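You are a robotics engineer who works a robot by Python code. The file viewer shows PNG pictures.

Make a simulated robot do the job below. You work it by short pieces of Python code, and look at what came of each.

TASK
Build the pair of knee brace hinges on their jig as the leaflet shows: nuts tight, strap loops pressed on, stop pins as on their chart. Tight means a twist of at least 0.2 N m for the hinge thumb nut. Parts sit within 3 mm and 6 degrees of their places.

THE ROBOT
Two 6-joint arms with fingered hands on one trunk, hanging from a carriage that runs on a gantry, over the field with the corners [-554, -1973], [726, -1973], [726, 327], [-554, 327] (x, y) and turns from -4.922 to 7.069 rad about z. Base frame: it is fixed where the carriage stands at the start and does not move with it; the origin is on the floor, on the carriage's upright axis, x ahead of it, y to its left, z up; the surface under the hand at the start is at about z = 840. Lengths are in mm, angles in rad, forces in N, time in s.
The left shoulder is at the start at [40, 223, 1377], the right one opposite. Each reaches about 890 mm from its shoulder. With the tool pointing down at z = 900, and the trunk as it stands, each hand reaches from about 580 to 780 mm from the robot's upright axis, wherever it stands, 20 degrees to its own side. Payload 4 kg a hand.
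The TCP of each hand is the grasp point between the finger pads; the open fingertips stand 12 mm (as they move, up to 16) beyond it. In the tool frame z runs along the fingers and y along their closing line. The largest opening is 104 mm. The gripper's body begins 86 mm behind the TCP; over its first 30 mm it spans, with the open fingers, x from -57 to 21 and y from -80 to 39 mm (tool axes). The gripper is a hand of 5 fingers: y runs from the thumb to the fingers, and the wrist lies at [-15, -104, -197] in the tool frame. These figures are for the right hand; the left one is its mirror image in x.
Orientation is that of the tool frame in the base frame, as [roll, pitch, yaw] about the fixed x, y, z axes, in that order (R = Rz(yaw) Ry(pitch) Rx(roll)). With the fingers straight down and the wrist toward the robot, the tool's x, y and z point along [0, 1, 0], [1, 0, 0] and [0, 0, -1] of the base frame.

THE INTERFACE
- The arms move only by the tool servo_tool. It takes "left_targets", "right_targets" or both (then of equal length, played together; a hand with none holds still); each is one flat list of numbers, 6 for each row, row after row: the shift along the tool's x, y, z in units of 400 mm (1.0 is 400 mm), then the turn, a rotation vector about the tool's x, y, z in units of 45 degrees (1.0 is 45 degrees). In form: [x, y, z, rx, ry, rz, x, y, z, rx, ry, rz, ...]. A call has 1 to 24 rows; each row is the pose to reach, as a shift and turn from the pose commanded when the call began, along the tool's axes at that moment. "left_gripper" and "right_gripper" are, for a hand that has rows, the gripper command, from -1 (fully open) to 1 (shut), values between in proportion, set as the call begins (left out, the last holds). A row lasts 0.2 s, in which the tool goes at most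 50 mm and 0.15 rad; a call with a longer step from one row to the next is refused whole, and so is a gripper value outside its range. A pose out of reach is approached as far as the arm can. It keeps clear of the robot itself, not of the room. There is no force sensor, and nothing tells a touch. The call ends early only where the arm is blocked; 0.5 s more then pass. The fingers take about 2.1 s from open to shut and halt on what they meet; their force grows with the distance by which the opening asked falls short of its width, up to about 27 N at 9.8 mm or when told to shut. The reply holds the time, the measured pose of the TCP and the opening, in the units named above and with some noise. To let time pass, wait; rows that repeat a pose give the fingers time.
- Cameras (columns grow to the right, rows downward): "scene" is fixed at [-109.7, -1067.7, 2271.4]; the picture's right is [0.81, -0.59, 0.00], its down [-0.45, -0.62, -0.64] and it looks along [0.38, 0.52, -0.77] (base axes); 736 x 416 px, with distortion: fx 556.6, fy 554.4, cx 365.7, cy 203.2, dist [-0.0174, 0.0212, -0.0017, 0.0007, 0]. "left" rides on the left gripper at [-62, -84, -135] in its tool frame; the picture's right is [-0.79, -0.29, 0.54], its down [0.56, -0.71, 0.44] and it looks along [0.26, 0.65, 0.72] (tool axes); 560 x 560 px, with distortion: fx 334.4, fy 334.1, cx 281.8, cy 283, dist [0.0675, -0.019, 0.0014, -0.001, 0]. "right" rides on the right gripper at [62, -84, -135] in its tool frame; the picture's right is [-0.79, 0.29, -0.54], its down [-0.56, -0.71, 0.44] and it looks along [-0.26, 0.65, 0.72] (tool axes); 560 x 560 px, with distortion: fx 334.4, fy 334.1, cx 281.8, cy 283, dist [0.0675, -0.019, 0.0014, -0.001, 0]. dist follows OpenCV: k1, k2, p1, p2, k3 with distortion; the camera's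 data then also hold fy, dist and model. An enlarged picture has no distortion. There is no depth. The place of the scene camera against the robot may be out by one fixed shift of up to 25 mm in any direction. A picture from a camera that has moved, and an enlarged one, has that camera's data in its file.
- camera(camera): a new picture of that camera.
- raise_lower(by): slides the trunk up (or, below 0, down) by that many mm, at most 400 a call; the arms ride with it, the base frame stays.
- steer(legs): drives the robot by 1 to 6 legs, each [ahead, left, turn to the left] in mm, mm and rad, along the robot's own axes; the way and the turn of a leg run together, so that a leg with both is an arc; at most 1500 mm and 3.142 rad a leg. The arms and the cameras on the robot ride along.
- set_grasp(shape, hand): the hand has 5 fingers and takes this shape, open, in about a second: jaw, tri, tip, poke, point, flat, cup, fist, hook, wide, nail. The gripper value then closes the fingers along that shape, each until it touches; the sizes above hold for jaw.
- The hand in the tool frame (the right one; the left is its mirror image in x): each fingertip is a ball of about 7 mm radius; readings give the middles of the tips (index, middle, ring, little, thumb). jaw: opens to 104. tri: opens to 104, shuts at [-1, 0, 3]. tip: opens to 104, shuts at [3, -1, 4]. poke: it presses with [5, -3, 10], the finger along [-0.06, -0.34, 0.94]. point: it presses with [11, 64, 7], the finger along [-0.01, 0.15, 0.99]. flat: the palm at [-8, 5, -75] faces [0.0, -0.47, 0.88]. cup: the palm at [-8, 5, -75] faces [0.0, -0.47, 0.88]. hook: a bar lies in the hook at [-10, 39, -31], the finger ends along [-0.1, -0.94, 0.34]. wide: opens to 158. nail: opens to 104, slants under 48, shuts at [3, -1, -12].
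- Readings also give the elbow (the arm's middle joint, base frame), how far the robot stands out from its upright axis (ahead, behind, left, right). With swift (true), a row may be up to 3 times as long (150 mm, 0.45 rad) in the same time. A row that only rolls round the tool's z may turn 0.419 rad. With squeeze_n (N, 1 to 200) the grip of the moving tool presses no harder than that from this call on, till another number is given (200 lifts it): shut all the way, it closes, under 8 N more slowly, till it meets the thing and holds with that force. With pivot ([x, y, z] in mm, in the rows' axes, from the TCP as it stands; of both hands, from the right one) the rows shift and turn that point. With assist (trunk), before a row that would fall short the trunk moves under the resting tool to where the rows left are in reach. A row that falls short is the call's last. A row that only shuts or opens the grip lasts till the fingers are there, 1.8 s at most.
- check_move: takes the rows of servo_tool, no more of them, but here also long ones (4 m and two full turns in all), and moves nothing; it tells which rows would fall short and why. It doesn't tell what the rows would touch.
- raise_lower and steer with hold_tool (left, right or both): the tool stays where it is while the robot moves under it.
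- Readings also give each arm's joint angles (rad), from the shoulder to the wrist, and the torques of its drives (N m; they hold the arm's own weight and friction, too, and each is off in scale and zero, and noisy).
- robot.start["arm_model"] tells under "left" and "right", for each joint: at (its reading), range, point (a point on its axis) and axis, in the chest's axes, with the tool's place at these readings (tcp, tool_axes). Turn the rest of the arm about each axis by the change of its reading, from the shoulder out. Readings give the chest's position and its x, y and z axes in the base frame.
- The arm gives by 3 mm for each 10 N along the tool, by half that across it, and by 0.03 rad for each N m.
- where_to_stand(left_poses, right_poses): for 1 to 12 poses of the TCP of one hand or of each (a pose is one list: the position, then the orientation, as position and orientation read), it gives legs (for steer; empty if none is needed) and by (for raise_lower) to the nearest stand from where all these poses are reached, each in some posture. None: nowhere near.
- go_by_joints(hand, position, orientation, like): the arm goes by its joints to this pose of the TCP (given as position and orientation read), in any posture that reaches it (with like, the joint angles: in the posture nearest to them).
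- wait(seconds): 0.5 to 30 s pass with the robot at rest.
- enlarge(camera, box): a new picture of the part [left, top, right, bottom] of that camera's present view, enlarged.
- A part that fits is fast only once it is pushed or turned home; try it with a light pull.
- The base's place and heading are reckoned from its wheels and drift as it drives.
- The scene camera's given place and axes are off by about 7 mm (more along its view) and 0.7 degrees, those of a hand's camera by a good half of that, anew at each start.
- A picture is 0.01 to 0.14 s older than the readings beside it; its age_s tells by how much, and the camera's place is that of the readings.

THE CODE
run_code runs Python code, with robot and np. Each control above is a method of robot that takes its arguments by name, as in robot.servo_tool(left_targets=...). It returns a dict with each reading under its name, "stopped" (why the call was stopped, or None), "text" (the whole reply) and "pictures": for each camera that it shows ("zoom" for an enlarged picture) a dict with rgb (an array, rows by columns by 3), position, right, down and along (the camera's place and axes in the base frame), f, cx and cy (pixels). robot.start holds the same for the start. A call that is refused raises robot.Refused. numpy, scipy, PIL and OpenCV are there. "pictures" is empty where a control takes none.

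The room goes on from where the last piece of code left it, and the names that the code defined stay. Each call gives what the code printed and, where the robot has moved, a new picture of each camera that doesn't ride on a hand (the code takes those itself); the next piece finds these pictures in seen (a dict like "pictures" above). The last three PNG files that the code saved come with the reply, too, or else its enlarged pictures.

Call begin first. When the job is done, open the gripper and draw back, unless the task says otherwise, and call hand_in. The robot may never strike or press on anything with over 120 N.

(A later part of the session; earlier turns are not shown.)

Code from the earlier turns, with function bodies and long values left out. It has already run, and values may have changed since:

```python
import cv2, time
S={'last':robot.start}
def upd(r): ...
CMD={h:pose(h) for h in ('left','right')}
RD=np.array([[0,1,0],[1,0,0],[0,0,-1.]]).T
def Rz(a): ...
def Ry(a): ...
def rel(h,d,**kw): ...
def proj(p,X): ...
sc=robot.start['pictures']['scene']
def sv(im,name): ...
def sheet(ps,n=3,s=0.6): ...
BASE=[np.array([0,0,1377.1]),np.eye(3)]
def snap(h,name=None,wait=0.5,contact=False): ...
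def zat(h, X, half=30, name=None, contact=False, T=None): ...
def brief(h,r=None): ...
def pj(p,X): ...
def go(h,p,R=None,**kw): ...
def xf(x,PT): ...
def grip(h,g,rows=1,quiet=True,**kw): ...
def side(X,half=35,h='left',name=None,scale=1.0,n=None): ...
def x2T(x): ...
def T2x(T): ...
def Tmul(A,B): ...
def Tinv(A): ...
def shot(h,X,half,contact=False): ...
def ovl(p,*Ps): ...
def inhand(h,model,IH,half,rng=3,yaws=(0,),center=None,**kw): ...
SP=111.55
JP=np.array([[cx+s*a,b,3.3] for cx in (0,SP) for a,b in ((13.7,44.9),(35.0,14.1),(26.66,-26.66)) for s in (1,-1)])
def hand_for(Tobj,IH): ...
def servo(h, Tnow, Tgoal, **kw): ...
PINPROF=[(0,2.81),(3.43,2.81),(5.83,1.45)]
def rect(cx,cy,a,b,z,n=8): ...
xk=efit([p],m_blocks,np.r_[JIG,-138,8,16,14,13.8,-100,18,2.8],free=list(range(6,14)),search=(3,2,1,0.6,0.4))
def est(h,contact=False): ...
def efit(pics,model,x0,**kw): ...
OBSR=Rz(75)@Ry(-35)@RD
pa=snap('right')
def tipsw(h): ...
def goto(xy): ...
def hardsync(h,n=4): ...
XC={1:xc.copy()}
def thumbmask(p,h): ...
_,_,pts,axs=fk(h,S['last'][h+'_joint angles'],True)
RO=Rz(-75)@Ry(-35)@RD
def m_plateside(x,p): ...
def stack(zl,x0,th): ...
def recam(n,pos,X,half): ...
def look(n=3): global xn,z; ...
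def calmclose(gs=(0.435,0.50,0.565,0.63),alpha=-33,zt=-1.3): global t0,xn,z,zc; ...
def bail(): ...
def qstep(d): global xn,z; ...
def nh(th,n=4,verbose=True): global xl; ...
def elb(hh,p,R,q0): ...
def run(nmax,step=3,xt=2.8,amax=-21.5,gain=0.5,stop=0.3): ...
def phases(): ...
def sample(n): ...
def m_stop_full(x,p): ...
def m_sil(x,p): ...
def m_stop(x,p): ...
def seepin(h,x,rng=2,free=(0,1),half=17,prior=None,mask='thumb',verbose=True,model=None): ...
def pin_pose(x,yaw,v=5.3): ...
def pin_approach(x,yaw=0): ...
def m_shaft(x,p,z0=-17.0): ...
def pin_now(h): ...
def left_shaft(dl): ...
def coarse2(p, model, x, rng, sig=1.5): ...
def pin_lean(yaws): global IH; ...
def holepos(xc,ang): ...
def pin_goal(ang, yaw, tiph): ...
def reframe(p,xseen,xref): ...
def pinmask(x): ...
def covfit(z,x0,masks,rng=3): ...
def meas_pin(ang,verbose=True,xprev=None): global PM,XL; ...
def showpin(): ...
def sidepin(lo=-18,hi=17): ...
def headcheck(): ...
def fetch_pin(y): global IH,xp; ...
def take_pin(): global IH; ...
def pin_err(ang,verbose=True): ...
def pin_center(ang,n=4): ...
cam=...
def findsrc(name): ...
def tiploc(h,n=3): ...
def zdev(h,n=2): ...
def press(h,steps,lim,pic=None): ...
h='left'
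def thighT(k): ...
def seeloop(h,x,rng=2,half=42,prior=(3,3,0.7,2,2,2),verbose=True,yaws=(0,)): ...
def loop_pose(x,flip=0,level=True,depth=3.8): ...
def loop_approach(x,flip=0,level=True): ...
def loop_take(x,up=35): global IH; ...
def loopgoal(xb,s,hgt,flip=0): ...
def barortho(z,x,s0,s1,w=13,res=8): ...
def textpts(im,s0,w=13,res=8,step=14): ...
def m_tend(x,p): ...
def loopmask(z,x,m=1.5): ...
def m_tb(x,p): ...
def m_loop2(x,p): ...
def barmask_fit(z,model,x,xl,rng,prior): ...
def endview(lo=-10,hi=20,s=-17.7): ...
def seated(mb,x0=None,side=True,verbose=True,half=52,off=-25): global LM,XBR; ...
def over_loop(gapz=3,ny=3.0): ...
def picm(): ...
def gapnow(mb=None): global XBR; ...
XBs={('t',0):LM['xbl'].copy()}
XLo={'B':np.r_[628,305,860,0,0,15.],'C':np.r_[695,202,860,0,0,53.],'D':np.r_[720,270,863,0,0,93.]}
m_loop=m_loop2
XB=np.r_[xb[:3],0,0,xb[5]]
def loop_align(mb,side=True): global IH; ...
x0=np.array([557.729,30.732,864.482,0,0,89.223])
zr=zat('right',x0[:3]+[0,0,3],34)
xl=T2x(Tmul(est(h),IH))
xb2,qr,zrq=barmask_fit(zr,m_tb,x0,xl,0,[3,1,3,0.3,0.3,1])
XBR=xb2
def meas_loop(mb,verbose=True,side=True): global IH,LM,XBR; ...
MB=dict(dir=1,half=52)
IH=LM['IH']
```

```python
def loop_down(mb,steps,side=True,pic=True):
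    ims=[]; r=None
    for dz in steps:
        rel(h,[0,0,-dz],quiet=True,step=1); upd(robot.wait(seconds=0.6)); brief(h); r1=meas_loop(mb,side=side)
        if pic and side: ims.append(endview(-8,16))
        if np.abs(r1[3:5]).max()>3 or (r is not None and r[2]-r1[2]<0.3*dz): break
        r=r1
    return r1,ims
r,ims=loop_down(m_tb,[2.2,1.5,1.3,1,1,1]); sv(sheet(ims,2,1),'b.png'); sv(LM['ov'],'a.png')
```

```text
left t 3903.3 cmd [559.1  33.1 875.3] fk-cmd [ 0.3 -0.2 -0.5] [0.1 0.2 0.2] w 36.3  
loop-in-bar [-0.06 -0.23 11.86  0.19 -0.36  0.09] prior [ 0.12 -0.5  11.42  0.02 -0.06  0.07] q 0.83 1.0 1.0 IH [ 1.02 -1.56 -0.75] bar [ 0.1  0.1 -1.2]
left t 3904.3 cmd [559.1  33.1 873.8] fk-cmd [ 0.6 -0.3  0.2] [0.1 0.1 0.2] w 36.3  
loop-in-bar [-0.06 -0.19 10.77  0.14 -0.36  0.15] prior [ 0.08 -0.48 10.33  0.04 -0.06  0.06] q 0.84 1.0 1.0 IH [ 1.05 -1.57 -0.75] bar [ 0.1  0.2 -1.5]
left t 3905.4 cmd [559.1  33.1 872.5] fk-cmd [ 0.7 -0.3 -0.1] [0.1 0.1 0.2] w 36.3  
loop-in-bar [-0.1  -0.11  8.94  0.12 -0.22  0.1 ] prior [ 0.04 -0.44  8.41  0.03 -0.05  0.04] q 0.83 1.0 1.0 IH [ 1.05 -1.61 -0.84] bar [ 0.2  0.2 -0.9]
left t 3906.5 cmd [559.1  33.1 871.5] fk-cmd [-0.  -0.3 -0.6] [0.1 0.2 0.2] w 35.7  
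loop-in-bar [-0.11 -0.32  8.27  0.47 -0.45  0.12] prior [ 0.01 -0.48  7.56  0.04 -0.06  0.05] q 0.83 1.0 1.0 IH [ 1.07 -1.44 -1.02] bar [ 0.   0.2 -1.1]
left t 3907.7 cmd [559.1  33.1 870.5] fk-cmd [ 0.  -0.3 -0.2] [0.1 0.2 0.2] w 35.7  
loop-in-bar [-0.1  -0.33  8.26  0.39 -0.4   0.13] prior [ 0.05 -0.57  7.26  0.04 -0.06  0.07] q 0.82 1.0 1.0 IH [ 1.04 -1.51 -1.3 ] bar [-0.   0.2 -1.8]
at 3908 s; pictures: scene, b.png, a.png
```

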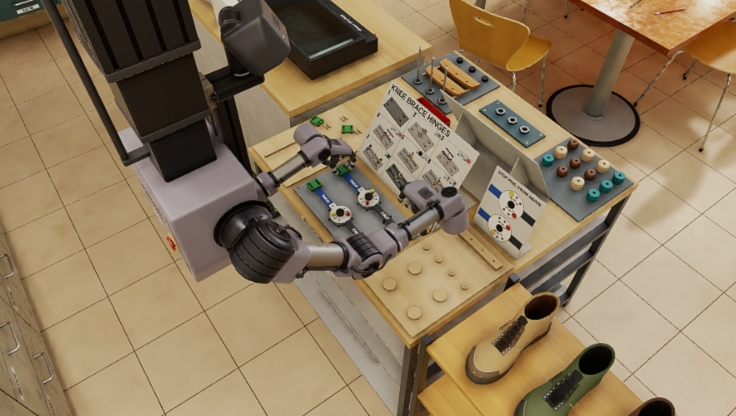

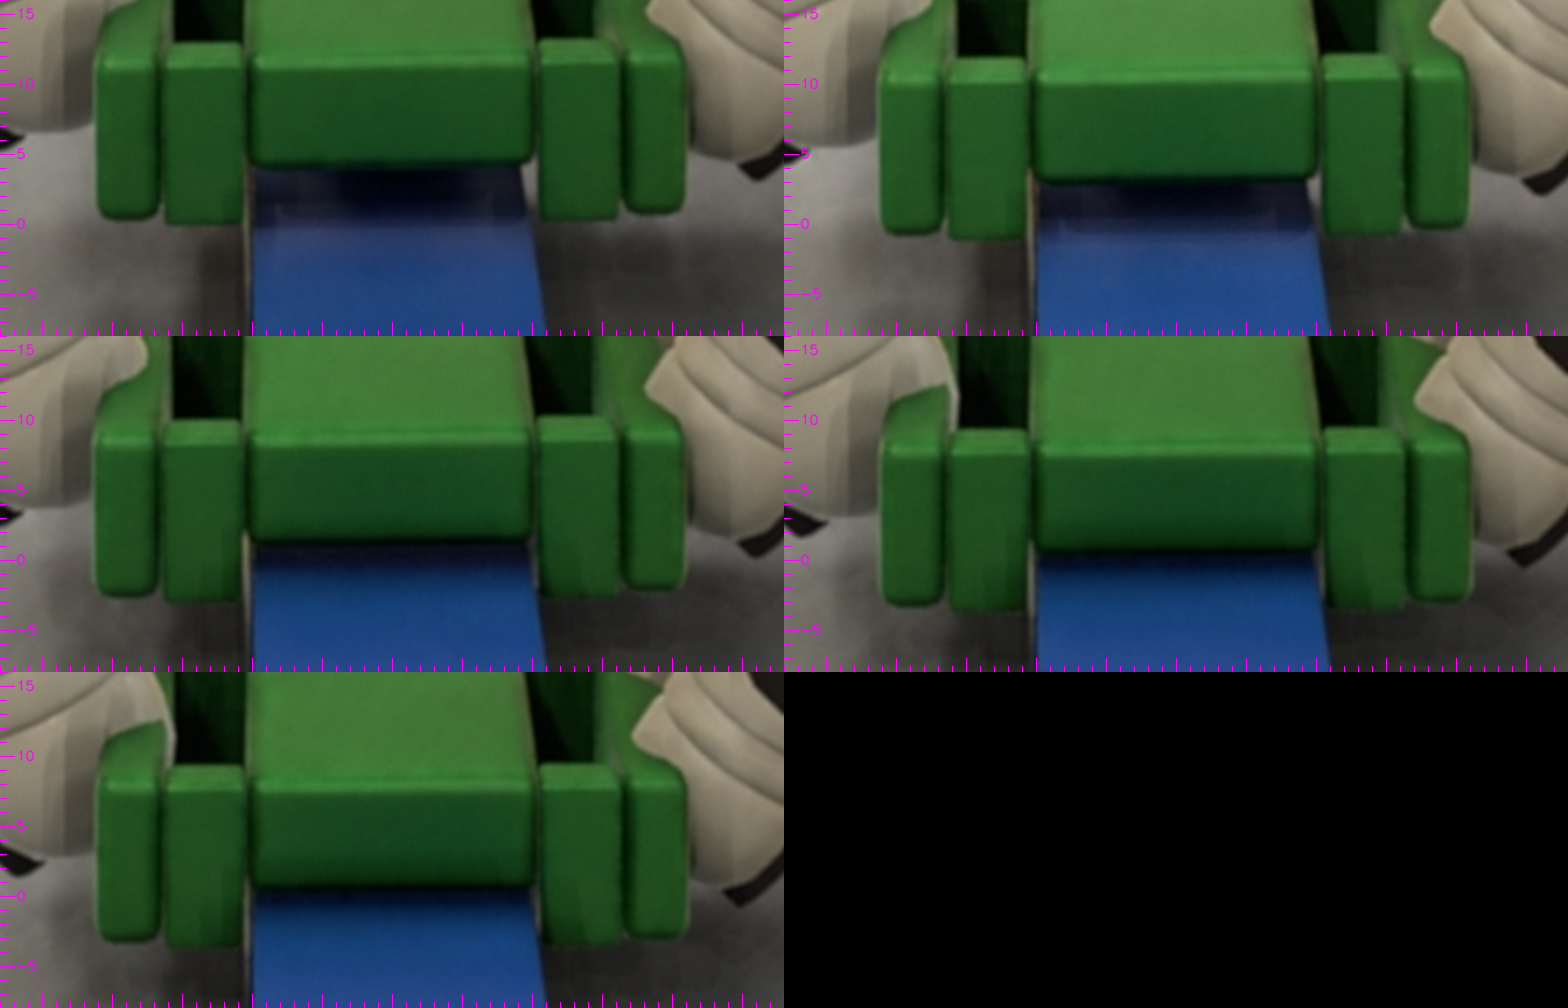

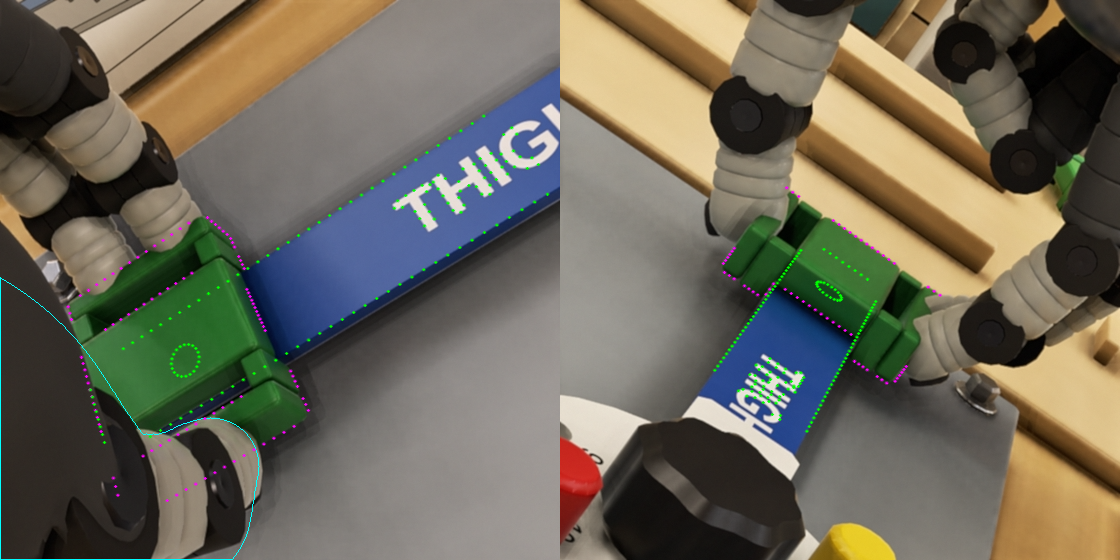

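```python
e0=endview(-8,18)
rel(h,[0,0,4.5],step=1,quiet=True); upd(robot.wait(seconds=0.7)); brief(h); e1=endview(-8,18)
sv(np.vstack([e0,e1]),'a.png')
```

```text
left t 3909.6 cmd [559.1  33.1 875. ] fk-cmd [ 0.3 -0.2 -0.2] [0.1 0.2 0.2] w 35.5
at 3910 s; pictures: scene, a.png
```

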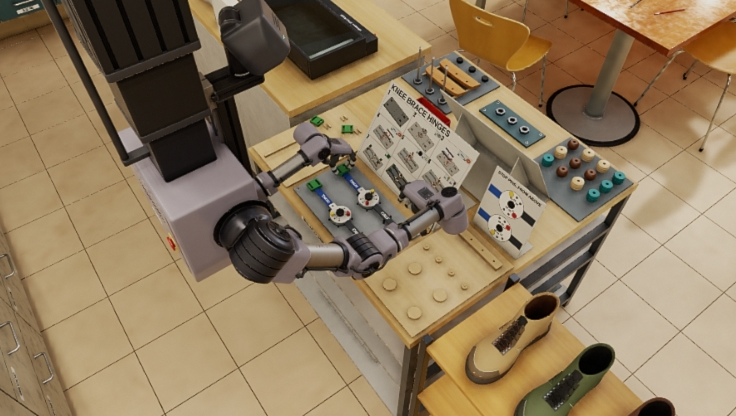

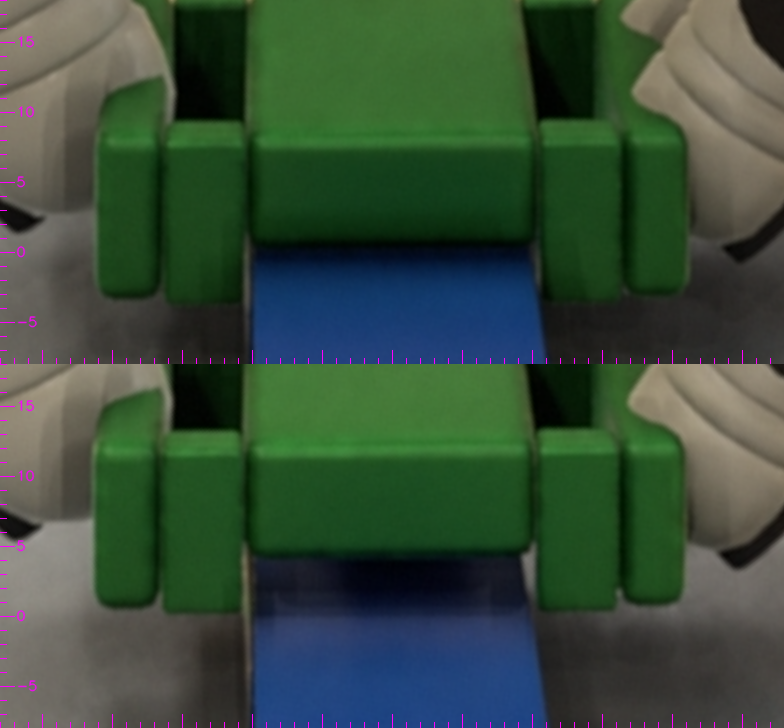

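```python
r=meas_loop(m_tb)
if np.abs(r[:2]).max()>0.4: rel(h,-0.8*Rz(XB[5])@[r[0],r[1],0],quiet=True); upd(robot.wait(seconds=0.6))
r,ims=loop_down(m_tb,[1.5,1.3,1,1])
assert r[2]<8.8
grip(h,0.0,squeeze_n=200); rel(h,[0,0,38],step=6,quiet=True)
upd(robot.set_grasp(shape='poke',hand=h)); grip(h,1.0,squeeze_n=200); BL=tiploc(h); print(BL)
def seated(mb,x0=None,side=True,verbose=True,rng=2.5):
    global XBR,LM
    x0=np.r_[XB[:3]+[0,0,8.3],0,0,XB[5]] if x0 is None else x0; c,R=x2T(XB)
    zl=shot(h,c+R@[-25*MB['dir'],0,3],MB['half']); xbl,ql,zlq=barmask_fit(zl,mb,XB,x0,rng,[3,3,0.7,0.3,0.3,1])
    P=[reframe(zl,xbl,XB)]; qr=0
    if side:
        xs=XBR+(xbl-XB)*[1,0,0,0,0,1]*MB.get('follow',0)
        xm=T2x(Tmul(Tmul(x2T(xs),Tinv(x2T(XB))),x2T(x0)))
        zr=zat('right',xs[:3]+[0,0,3],32); zr['mask']=np.full((560,560),255,np.uint8); xr,qr,zrq=barmask_fit(zr,mb,xs,xm,0,[3,0.1,3,0.1,0.1,1])
        if qr>0.85: XBR=xr; P.append(reframe(zr,XBR,XB))
        else: print('POOR right bar fit'); side=False
    x1=efit(P,m_loop2,x0,search=(1.2,0.8,0.5,0.3),prior=[3,3,3,3,3,3] if side else [0.1,0.1,3,1,1,2],verbose=False); q=S['q']
    r=T2x(Tmul(Tinv(x2T(XB)),x2T(x1))); LM=dict(x=x1,xbl=xbl,P=P,ov=np.hstack([ovl(p,m_loop2(x1,p)[0],mb(XB,p)[0]) for p in P]))
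    if verbose: print('loop-in-bar',r.round(2),'q',round(q,2),round(ql,2),round(qr,2),'bar',xbl.round(1))
    return r
r=seated(m_tb); sv(LM['ov'],'a.png')
```

```text
loop-in-bar [-0.09 -0.09 12.03  0.55 -0.45  0.07] prior [ 0.03 -0.22 11.5   0.04 -0.06  0.06] q 0.8 1.0 1.0 IH [ 1.07 -1.42 -0.83] bar [ 0.3  0.2 -1.5]
left t 3910.8 cmd [559.1  33.1 873.5] fk-cmd [ 0.8 -0.2  0.6] [0.1 0.1 0.2] w 35.5  
loop-in-bar [-0.08 -0.1  10.42  0.55 -0.4   0.28] prior [ 0.05 -0.28  9.8   0.02 -0.06  0.06] q 0.8 1.0 1.0 IH [ 1.06 -1.47 -0.92] bar [ 0.4  0.2 -1.2]
left t 3911.9 cmd [559.1  33.1 872.2] fk-cmd [-0.1 -0.3 -0.3] [0.1 0.2 0.2] w 35.5  
loop-in-bar [-0.07 -0.03  9.35  0.17 -0.3   0.1 ] prior [ 0.02 -0.23  8.76  0.04 -0.06  0.05] q 0.83 1.0 1.0 IH [ 1.09 -1.48 -0.89] bar [ 0.3  0.2 -1.6]
left t 3913.2 cmd [559.1  33.1 871.2] fk-cmd [0.3 0.2 0.7] [0.2 0.1 0.3] w 32.1  
loop-in-bar [ 0.28 -0.35  8.24  0.43 -0.37 -0.51] prior [ 0.06 -0.41  8.06  0.03 -0.08  0.06] q 0.79 1.0 1.0 IH [ 1.41 -1.36 -0.49] bar [ 0.2  0.3 -1.7]
left t 3914.1 cmd [559.1  33.1 870.2] fk-cmd [-0.  -0.3  0.7] [0.1 0.2 0.2] w 32.1  
loop-in-bar [ 0.32 -0.37  8.21  0.33 -0.4  -0.46] prior [ 0.13 -0.49  7.93  0.03 -0.06  0.08] q 0.82 1.0 1.0 IH [ 1.39 -1.42 -0.59] bar [ 0.   0.1 -2.6]
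[-4.3 -1.1  3.3]
loop-in-bar [ 0.38 -0.28  8.18  0.19 -0.43 -1.38] q 0.83 1.0 1.0 bar [557.3  33.6 864.4   0.1  -0.   89.2]
at 3923 s; pictures: scene, a.png
```

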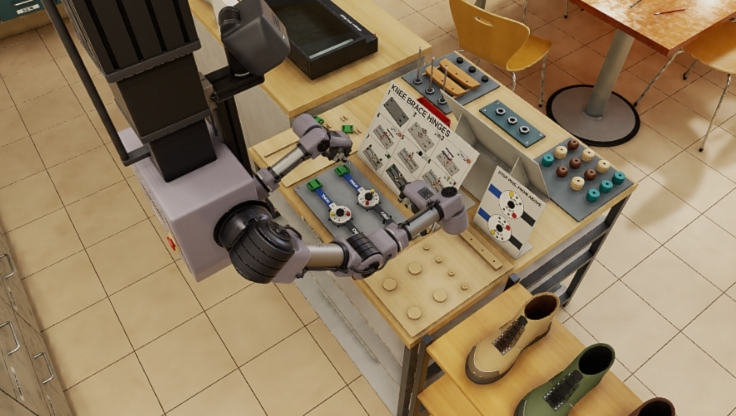

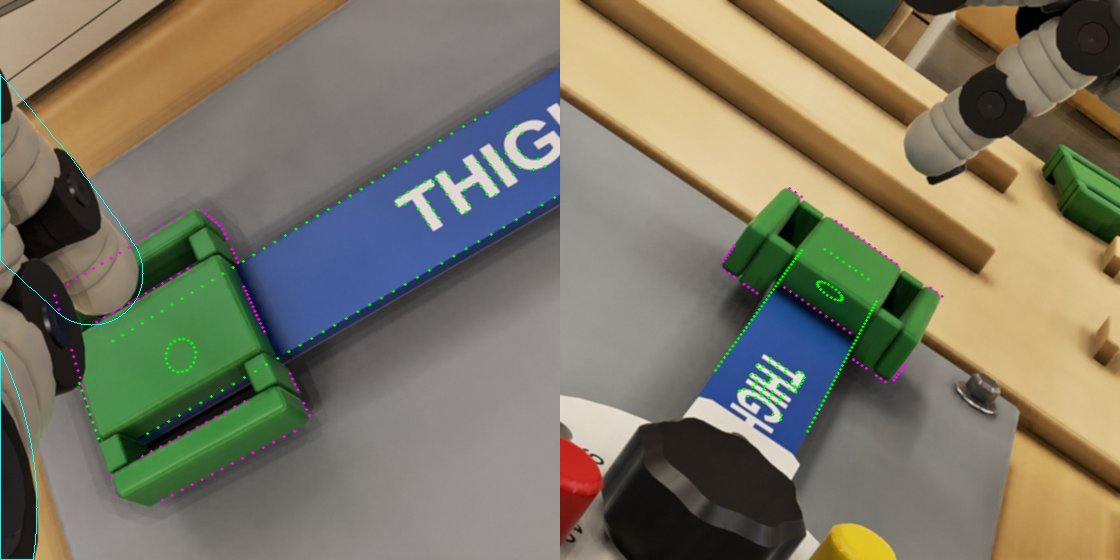

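```python
over_loop(ny=3.5)
i0=endview(-6,20)
tot,ims=press(h,[5,2.5,2.5,2.5,2,1.5,1.5],10,lambda:endview(-6,20))
rel(h,[0,0,tot-3],step=1.5,quiet=True); i1=endview(-6,20); rel(h,[0,0,35],step=6,quiet=True); upd(robot.wait(seconds=0.5))
sv(sheet([i0,ims[2],ims[-1],i1],2,1),'b.png')
MB['follow']=1; r=seated(m_tb,rng=5); MB['follow']=0; sv(LM['ov'],'a.png')
```

```text
down 5 give 0.16 tip [-4.3, -1.1, 3.3]
down 7.5 give 2.63 tip [-5.2, -1.2, 3.3]
down 10.0 give 3.41 tip [-5.3, -3.0, 1.4]
down 12.5 give 6.27 tip [-5.7, -2.0, 2.3]
down 14.5 give 8.63 tip [-5.0, -2.2, 1.9]
down 16.0 give 9.85 tip [-4.0, -0.8, 2.4]
down 17.5 give 11.26 tip [-4.8, -4.7, 1.5]
loop-in-bar [ 0.27 -0.35  8.28  0.37 -0.4  -1.15] q 0.79 1.0 1.0 bar [559.3  34.6 863.7   0.1  -0.   88.6]
at 3943 s; pictures: scene, b.png, a.png
```

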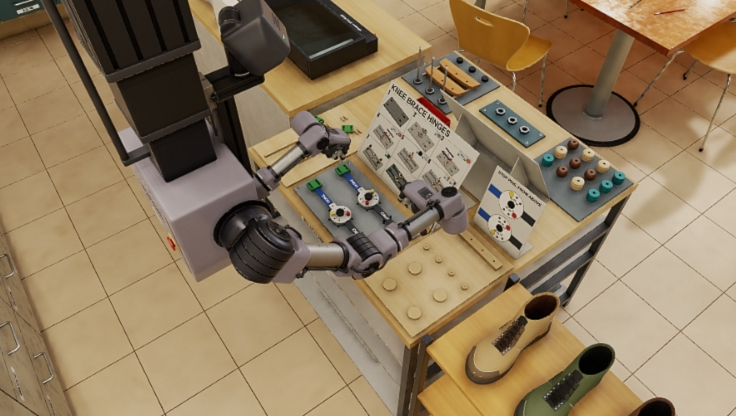

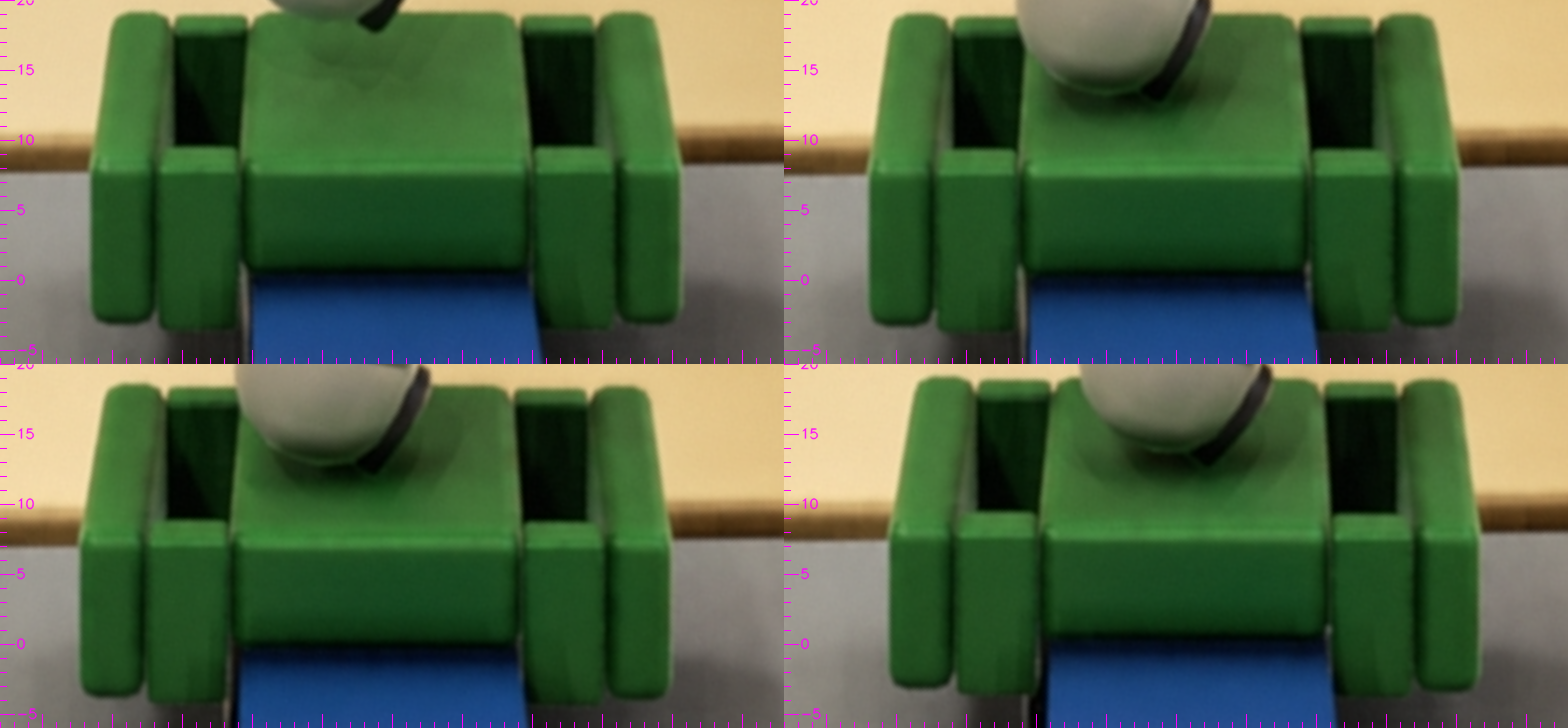

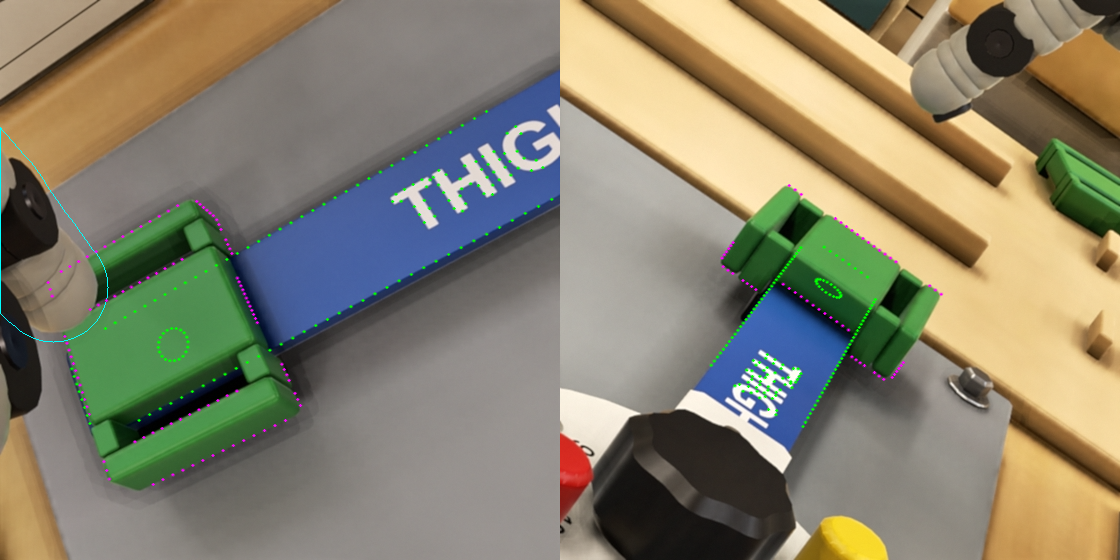

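```python
print(SP,JP.round(2),PINPROF)
try: print(xk)
except Exception as e: print(e)
z=shot(h,XB[:3]+[-10,-10,-5],75); sv(np.hstack([z['rgb'],snap(h)['rgb']]),'a.png')
```

```text
111.55 [[ 13.7   44.9    3.3 ]
 [-13.7   44.9    3.3 ]
 [ 35.    14.1    3.3 ]
 [-35.    14.1    3.3 ]
 [ 26.66 -26.66   3.3 ]
 [-26.66 -26.66   3.3 ]
 [125.25  44.9    3.3 ]
 [ 97.85  44.9    3.3 ]
 [146.55  14.1    3.3 ]
 [ 76.55  14.1    3.3 ]
 [138.21 -26.66   3.3 ]
 [ 84.89 -26.66   3.3 ]] [(0, 2.81), (3.43, 2.81), (5.83, 1.45)]
[ 445.53  -120.782  851.973    0.       0.      -0.211 -138.741    7.488   15.858   12.679   13.396 -100.68    19.765    2.842]
at 3944 s; pictures: scene, a.png
```

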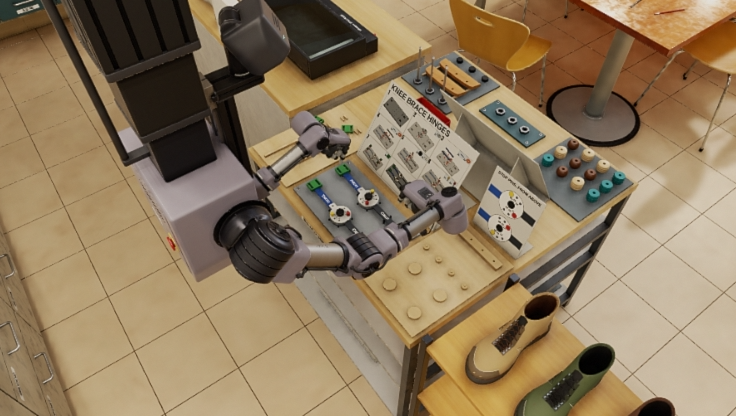

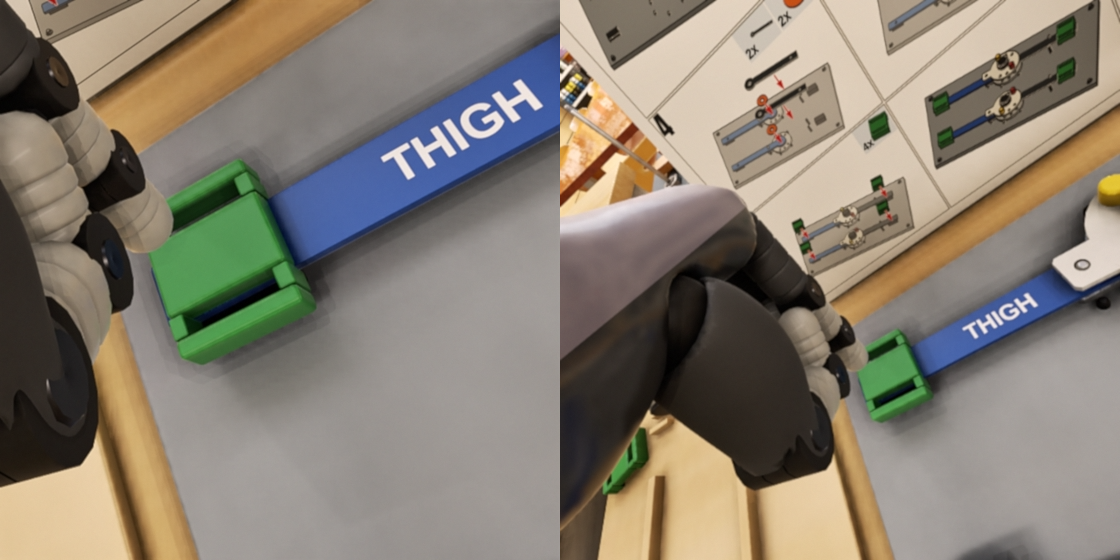

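```python
def regrab(mb,side=True):
    global XB
    XB=np.r_[LM['xbl'][:2],XB[2],0,0,LM['xbl'][5]]
    upd(robot.set_grasp(shape='tri',hand=h)); grip(h,-0.05,squeeze_n=200)
    yl=XB[5]+r[5]
    p,R=loop_pose(np.r_[XB[:2],LM['xbl'][2]+8.3,0,0,yl],depth=3.5); go(h,p+[0,0,14],R,quiet=True); upd(robot.wait(seconds=0.5))
    r1=seated(mb,side=side); xw=T2x(Tmul(Tmul(x2T(LM['xbl']),Tinv(x2T(XB))),x2T(LM['x'])))
    p,R=loop_pose(np.r_[xw[:2],LM['xbl'][2]+8.3,0,0,yl],depth=3.5); go(h,p,R,quiet=True,step=4); upd(robot.wait(seconds=0.5))
    r1=seated(mb,side=side); xw=T2x(Tmul(Tmul(x2T(LM['xbl']),Tinv(x2T(XB))),x2T(LM['x']))); c,Rl=x2T(xw); print(((tipsw(h)-c)@Rl).round(1))
regrab(m_tb)
e0=endview(-10,18); grip(h,0.1,squeeze_n=200); grip(h,1.0,squeeze_n=6,quiet=False)
rel(h,[0,0,3.5],step=1,quiet=True); upd(robot.wait(seconds=0.7)); brief(h); e2=endview(-10,18)
sv(np.vstack([e0,e2]),'a.png')
```

```text
loop-in-bar [ 0.26 -0.22  8.29  0.73 -0.44 -0.5 ] q 0.87 1.0 1.0 bar [559.4  34.6 863.8   0.1  -0.   88.2]
loop-in-bar [ 0.16 -0.25  8.32  0.82 -0.36 -0.5 ] q 0.84 1.0 1.0 bar [559.6  35.  863.5   0.1  -0.   88.2]
[[-11.1 -34.9  -2.7]
 [  9.3 -34.9  -3. ]
 [ -1.   34.2  -3.1]]
grip 1.0 w 38.8 [[-8.3, 26.5, 4.9], [11.0, 26.6, 3.8], [27.1, -6.1, -62.7], [42.9, -10.1, -68.4], [-0.2, -27.1, 3.5]]
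left t 3955.9 cmd [560.1  33.8 875.6] fk-cmd [ 0.5  0.3 -0.4] [-0.1 -0.   0.3] w 38.8
at 3956 s; pictures: scene, a.png
```

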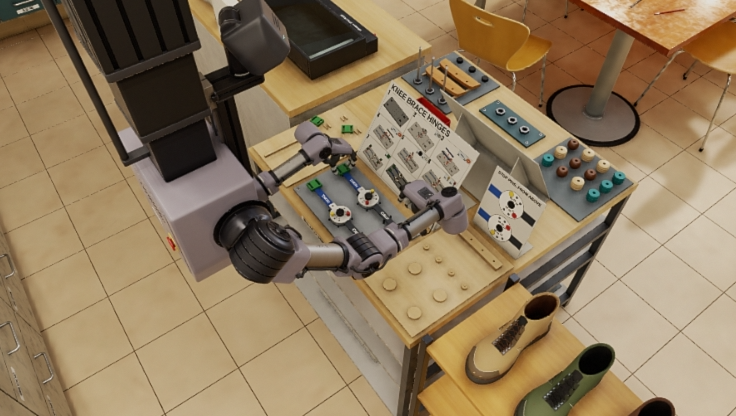

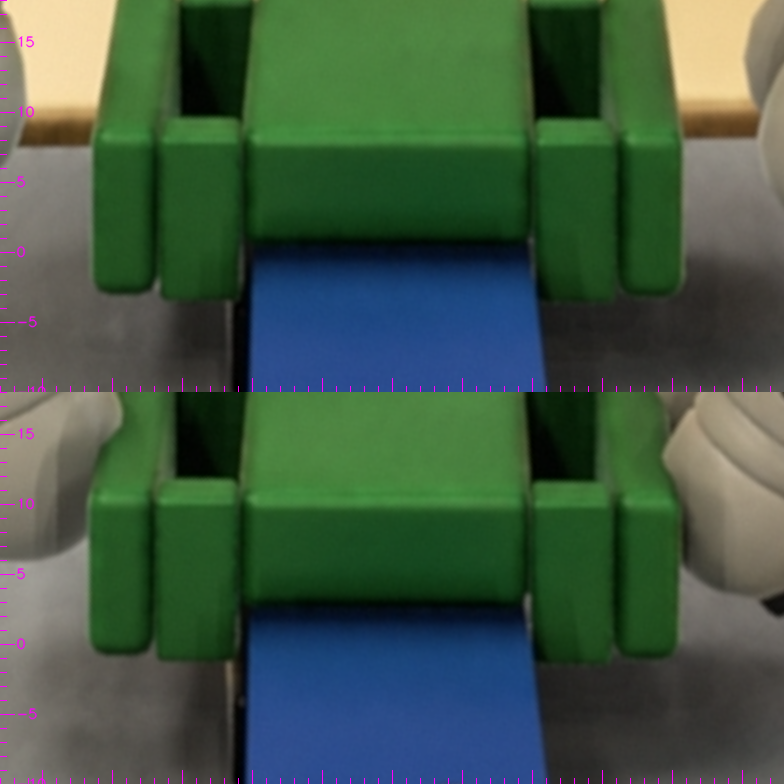

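```python
def swing(dx,s,dz=0):
    # turn the held bar end about the hinge centre, s = signed y distance from the centre
    a=-np.degrees(dx/s); go(h,CMD[h][0]+[dx,0,dz],Rz(a)@CMD[h][1],quiet=True,step=1.0); upd(robot.wait(seconds=0.5))
rel(h,[0,0,-1.8],step=1,quiet=True); swing(-4.1,157.3); e1=endview(-10,18); rel(h,[0,0,-1.7],step=1,quiet=True); upd(robot.wait(seconds=0.5))
grip(h,-0.05,squeeze_n=200); rel(h,[0,0,20],step=6,quiet=True); rel(h,[0,20,22],step=10,quiet=True); upd(robot.wait(seconds=0.5))
XB[0]-=4.2; XB[5]+=1.5; XBR[0]-=4.2; XBR[5]+=1.5
MB['follow']=1; r=seated(m_tb); MB['follow']=0; sv(LM['ov'],'a.png'); XBs[('t',1)]=LM['xbl'].copy()
zr=side(XC[1][:3]+[0,30,-5],75,h='right',n=700); sv(zr['up'],'b.png')
```

```text
loop-in-bar [ 0.32 -0.34  8.24  0.67 -0.31 -0.81] q 0.8 1.0 1.0 bar [555.3  34.6 863.9   0.1   0.   90.2]
at 3965 s; pictures: scene, a.png, b.png
```

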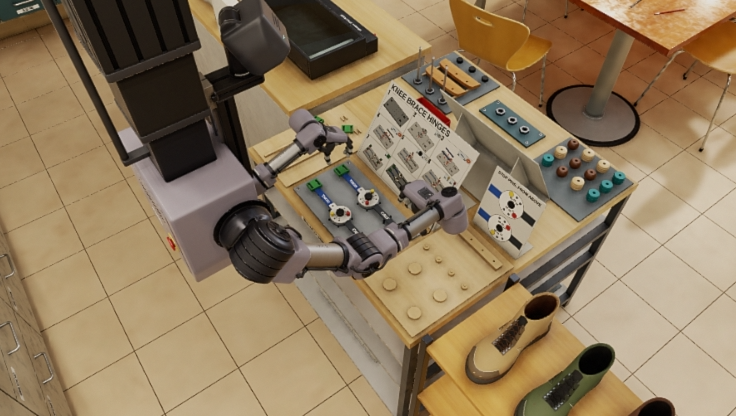

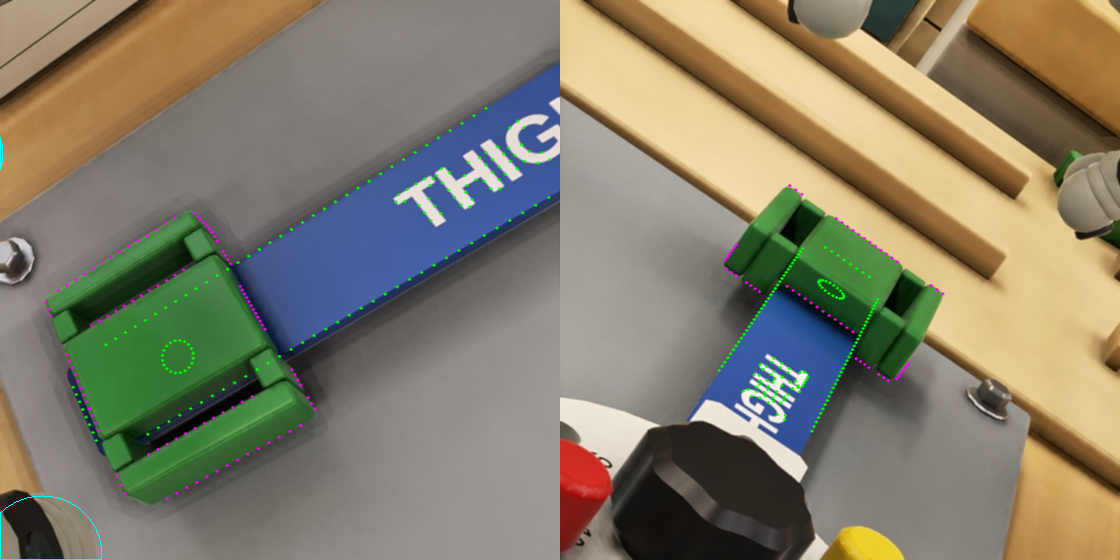

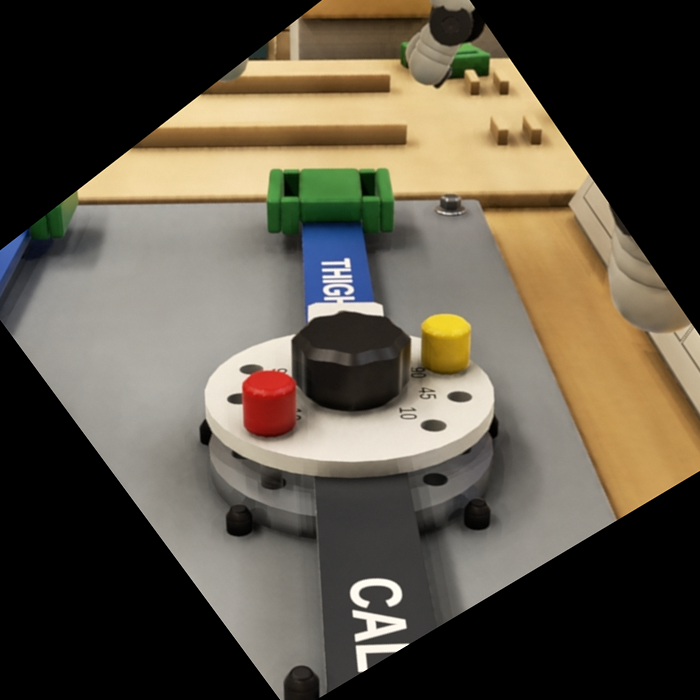

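```python
go(h,BASE[0]*[1,1,0]+[530,320,960],RD,quiet=True)
go('right',BASE[0]*[1,1,0]+[455,-140,985],OBSR,quiet=True)
goto([BASE[0][0],-90]); goto([140,-90]); hardsync('left',3); hardsync('right',2)
grip(h,0.08,squeeze_n=200)
xL=np.r_[XLo['C'][:2],860.3,0,0,XLo['C'][5]]
p,R=loop_pose(xL,flip=90); go(h,p+[0,0,70],R,quiet=True); go(h,p+[0,0,35],R,quiet=True); upd(robot.wait(seconds=0.5))
xL,z1=seeloop(h,xL,rng=5,prior=(3,3,0.3,1,1,2))
p,R=loop_pose(xL,flip=90); go(h,p+[0,0,16],R,quiet=True,step=8); upd(robot.wait(seconds=0.5))
xL,z2=seeloop(h,xL,rng=2,prior=(3,3,0.3,1,1,2),half=55); c,Rl=x2T(xL); print(((tipsw(h)-c)@Rl).round(1),tipsw(h).round(1))
sv(np.hstack([z1['ov'],z2['ov']]),'a.png')
```

```text
base [  26.9  -89.9 1377.1] 0.03
base [ 139.4  -91.  1377.1] -0.08
fit [694.1  202.11 860.92  -1.14  -3.68  53.21] n 84 good 0.93 med 0.045
fit [694.46 201.66 860.14  -1.1   -2.97  53.04] n 80 good 0.92 med 0.035
[[ 31.6  -9.2  10.4]
 [ 32.6   9.4  10.7]
 [-30.7  -0.8  15. ]] [[720.3 221.  872.4]
 [706.1 233.  872.4]
 [676.  176.2 873.5]]
at 3980 s; pictures: scene, a.png
```

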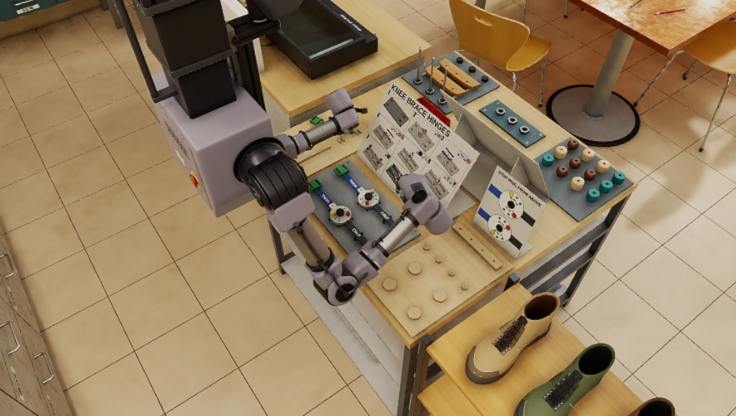

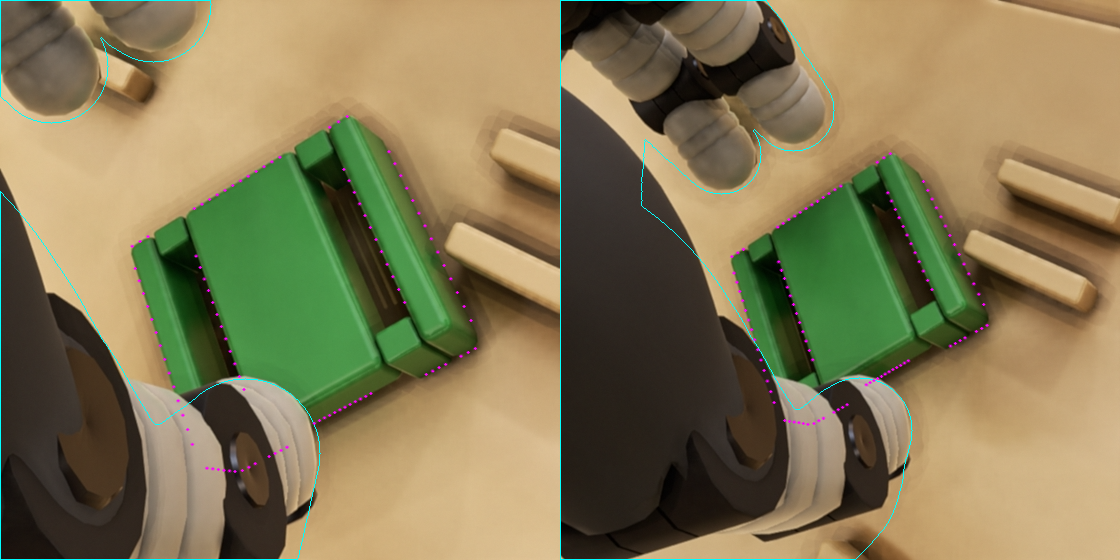

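```python
p,R=loop_pose(xL,flip=90,depth=3.0); go(h,p,R,quiet=True,step=4); upd(robot.wait(seconds=0.5)); brief(h)
grip(h,0.22,squeeze_n=200); grip(h,1.0,squeeze_n=7,quiet=False)
IH=Tmul(Tinv(est(h)),x2T(np.r_[xL[:3],0,0,xL[5]]))
rel(h,[0,0,6],step=2,quiet=True); rel(h,[0,0,14],step=5,quiet=True); upd(robot.wait(seconds=0.5))
IH,z2=inhand(h,m_loop,IH,40,rng=3,yaws=(-4,0,4),prior=[3,3,1,4,4,4]); print(S['last'][h+'_fingertips']); sv(z2['ov'],'a.png')
```

```text
left t 3981.9 cmd [695.6 201.5 860.6] fk-cmd [ 0.5 -0.2 -0.2] [-0.2  0.   0.4] w 47.0  
grip 1.0 w 33.1 [[-8.1, 22.0, 3.9], [9.8, 23.5, 4.4], [27.9, -4.7, -64.6], [42.6, -6.7, -71.5], [-0.5, -23.6, 2.8]]
fit [694.42 200.5  881.41  -0.03  -0.16  55.2 ] n 46 good 0.87 med 0.022
in hand [ 0.44 -1.41 -0.83] change [-0.64 -0.89 -1.3 ] [-0.16 -0.03 -2.17]
[[-8.1, 22.0, 3.9], [9.8, 23.5, 4.4], [27.9, -4.7, -64.6], [42.6, -6.7, -71.5], [-0.5, -23.6, 2.8]]
at 3989 s; pictures: scene, a.png
```

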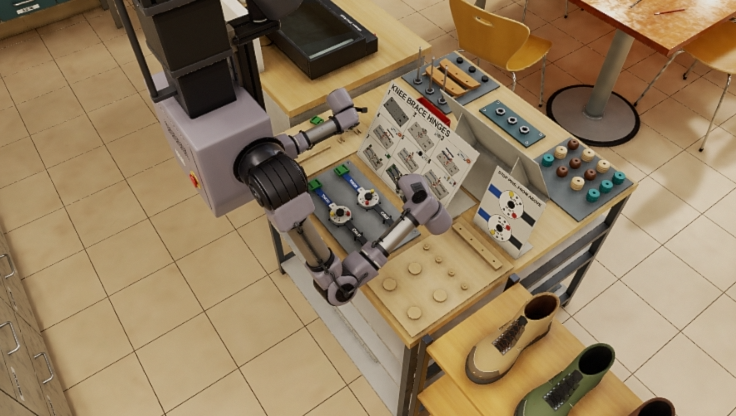

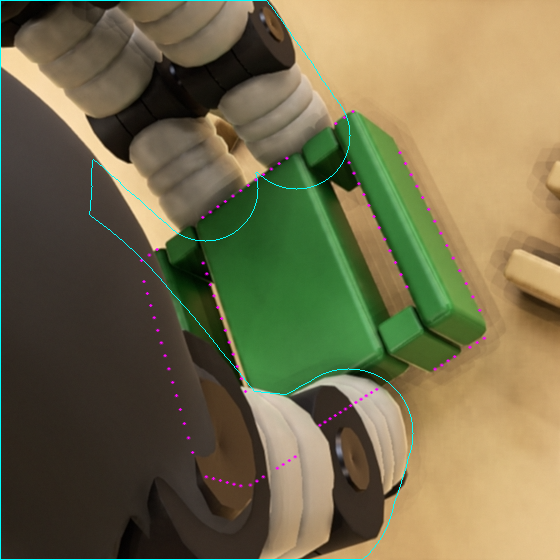

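```python
rel(h,[0,0,18],quiet=True,step=8); go(h,[665,215,CMD[h][0][2]],quiet=True,step=15)
goto([62,-90]); hardsync(h,3)
go(h,*hand_for((np.array([588,215,885.]),Rz(95)),IH),quiet=True,step=10); upd(robot.wait(seconds=0.5))
z=shot(h,[588,215,860],70); sv(ovl(z,xf(np.r_[588,215,848.3,0,0,95],rect(0,0,17.7,21.4,0))[0]),'a.png')
go(h,*hand_for((np.array([588,215,864.]),Rz(95)),IH),quiet=True,step=5); z0=zdev(h,2)
for dz in (2.2,1,1):
    rel(h,[0,0,-dz],quiet=True,step=1); print(round(zdev(h)-z0,2),S['last']['left_width'])
grip(h,0.2,squeeze_n=200); rel(h,[0,0,35],step=6,quiet=True); upd(robot.wait(seconds=0.5))
xC,z2=seeloop(h,np.r_[588,215,860.3,0,0,95],rng=4,prior=(3,3,0.5,1,1,2)); XLo['C']=xC; sv(z2['ov'],'b.png')
```

```text
base [  63.3  -88.2 1377.1] -0.08
-0.44 32.5
-0.24 32.5
0.16 32.8
fit [587.91 215.01 860.02  -1.22  -3.99  93.46] n 82 good 0.9 med 0.047
at 4009 s; pictures: scene, a.png, b.png
```

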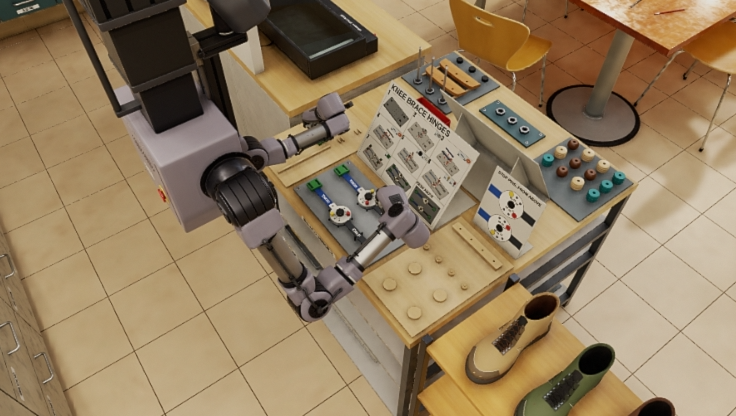

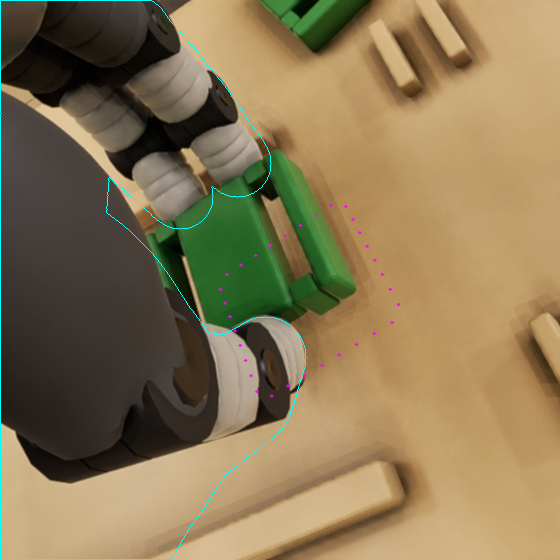

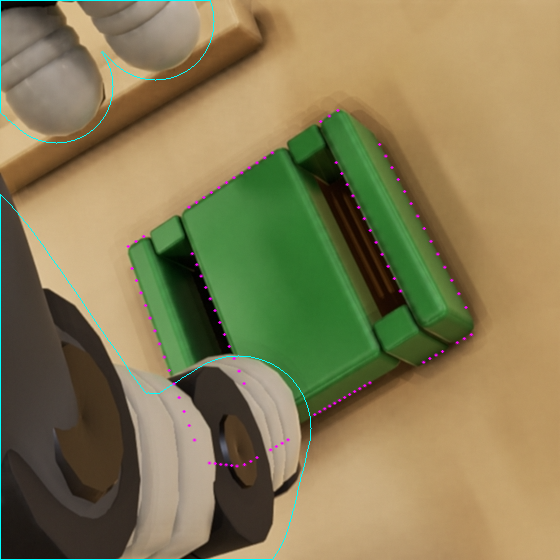

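```python
rel(h,[0,0,50],quiet=True); go(h,BASE[0]*[1,1,0]+[500,300,985],RD,quiet=True)
upd(robot.set_grasp(shape='poke',hand='left')); grip('left',1.0,squeeze_n=200)
go('right',BASE[0]*[1,1,0]+[500,-300,985],RD,quiet=True)
upd(robot.set_grasp(shape='tri',hand='right')); grip('right',-0.08,squeeze_n=200)
goto([-25,-90])
go('left',BASE[0]*[1,1,0]+[430,300,1020],Rz(45)@Ry(-10)@RD,quiet=True); pa=snap('left')
go('left',BASE[0]*[1,1,0]+[455,140,985],RO,quiet=True)
sc=cam('scene'); pts=np.array([[342,638,985],[194,783,1090],[342,638,0],[194,783,0],[545,365,890],[545,800,890]])
sv(np.hstack([cv2.resize(ovl(sc,pts),(990,560)),pa['rgb']]),'a.png'); print(pj(sc,pts).round())
```

```text
base [ -26.   -90.4 1377.1] -0.18
Traceback (most recent call last):
  File "code420", line 6, in <module>
    go('left',BASE[0]*[1,1,0]+[430,300,1020],Rz(45)@Ry(-10)@RD,quiet=True); pa=snap('left')
    ~~^^^^^^^^^^^^^^^^^^^^^^^^^^^^^^^^^^^^^^^^^^^^^^^^^^^^^^^^^^^^^^^^^^^^
  File "code17", line 56, in go
    if not tx.startswith('every'): raise RuntimeError(tx[:420])
                                   ^^^^^^^^^^^^^^^^^^^^^^^^^^^^
RuntimeError: left hand would fall short: row 6, 7 (row 6: the arm would meet the robot's body; short by 8.0 mm and 0.087 rad; another posture of the arm reaches the last pose; with assist the robot looks for a place from which the rows are in reach)
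left fingertips at the last pose, as now bent (base frame): [[408.0, 206.0, 1017.0], [389.0, 208.0, 1066.0], [375.0, 216.0, 1073.0], [361.0, 224.0, 1079.0], [401.0, 197.0, 1060.0]]
at 4024 s; pictures: scene
```

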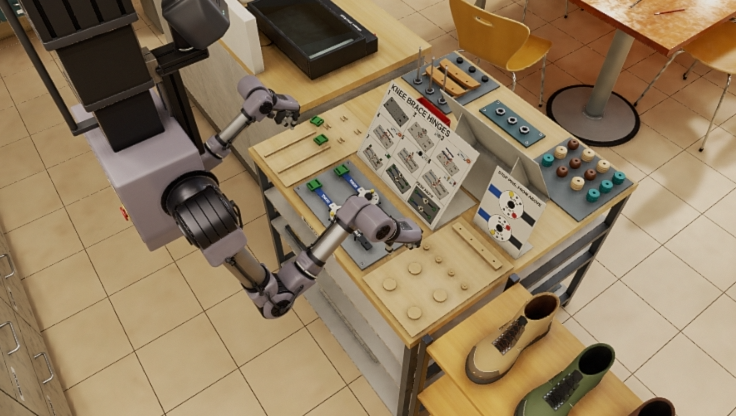

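```python
go('left',BASE[0]*[1,1,0]+[455,140,985],RO,quiet=True)
sc=cam('scene'); pts=np.array([[342,638,985],[194,783,1090],[342,638,0],[194,783,0],[545,365,890],[545,800,890],[545,640,890]])
im=sc['rgb'].copy()
for i,u in enumerate(proj(sc,pts)): cv2.circle(im,(int(u[0]),int(u[1])),3,(255,0,255),-1); cv2.putText(im,str(i),(int(u[0])+4,int(u[1])),0,0.4,(255,0,255),1)
sv(cv2.resize(im,None,fx=2,fy=2),'a.png'); print(S['last']['left_elbow'],BASE[0],[ (a,b) for a,b in S['last'].items() if 'stand' in a or 'out' in a])
```

```text
[71.7, 243.7, 1055.7] [ -26.   -90.4 1377.1] [("left joints allow a turn about the tool's z of", [0.873, -1.396]), ('stands out', [568.0, 94.0, 396.0, 361.0])]
at 4027 s; pictures: scene, a.png
```

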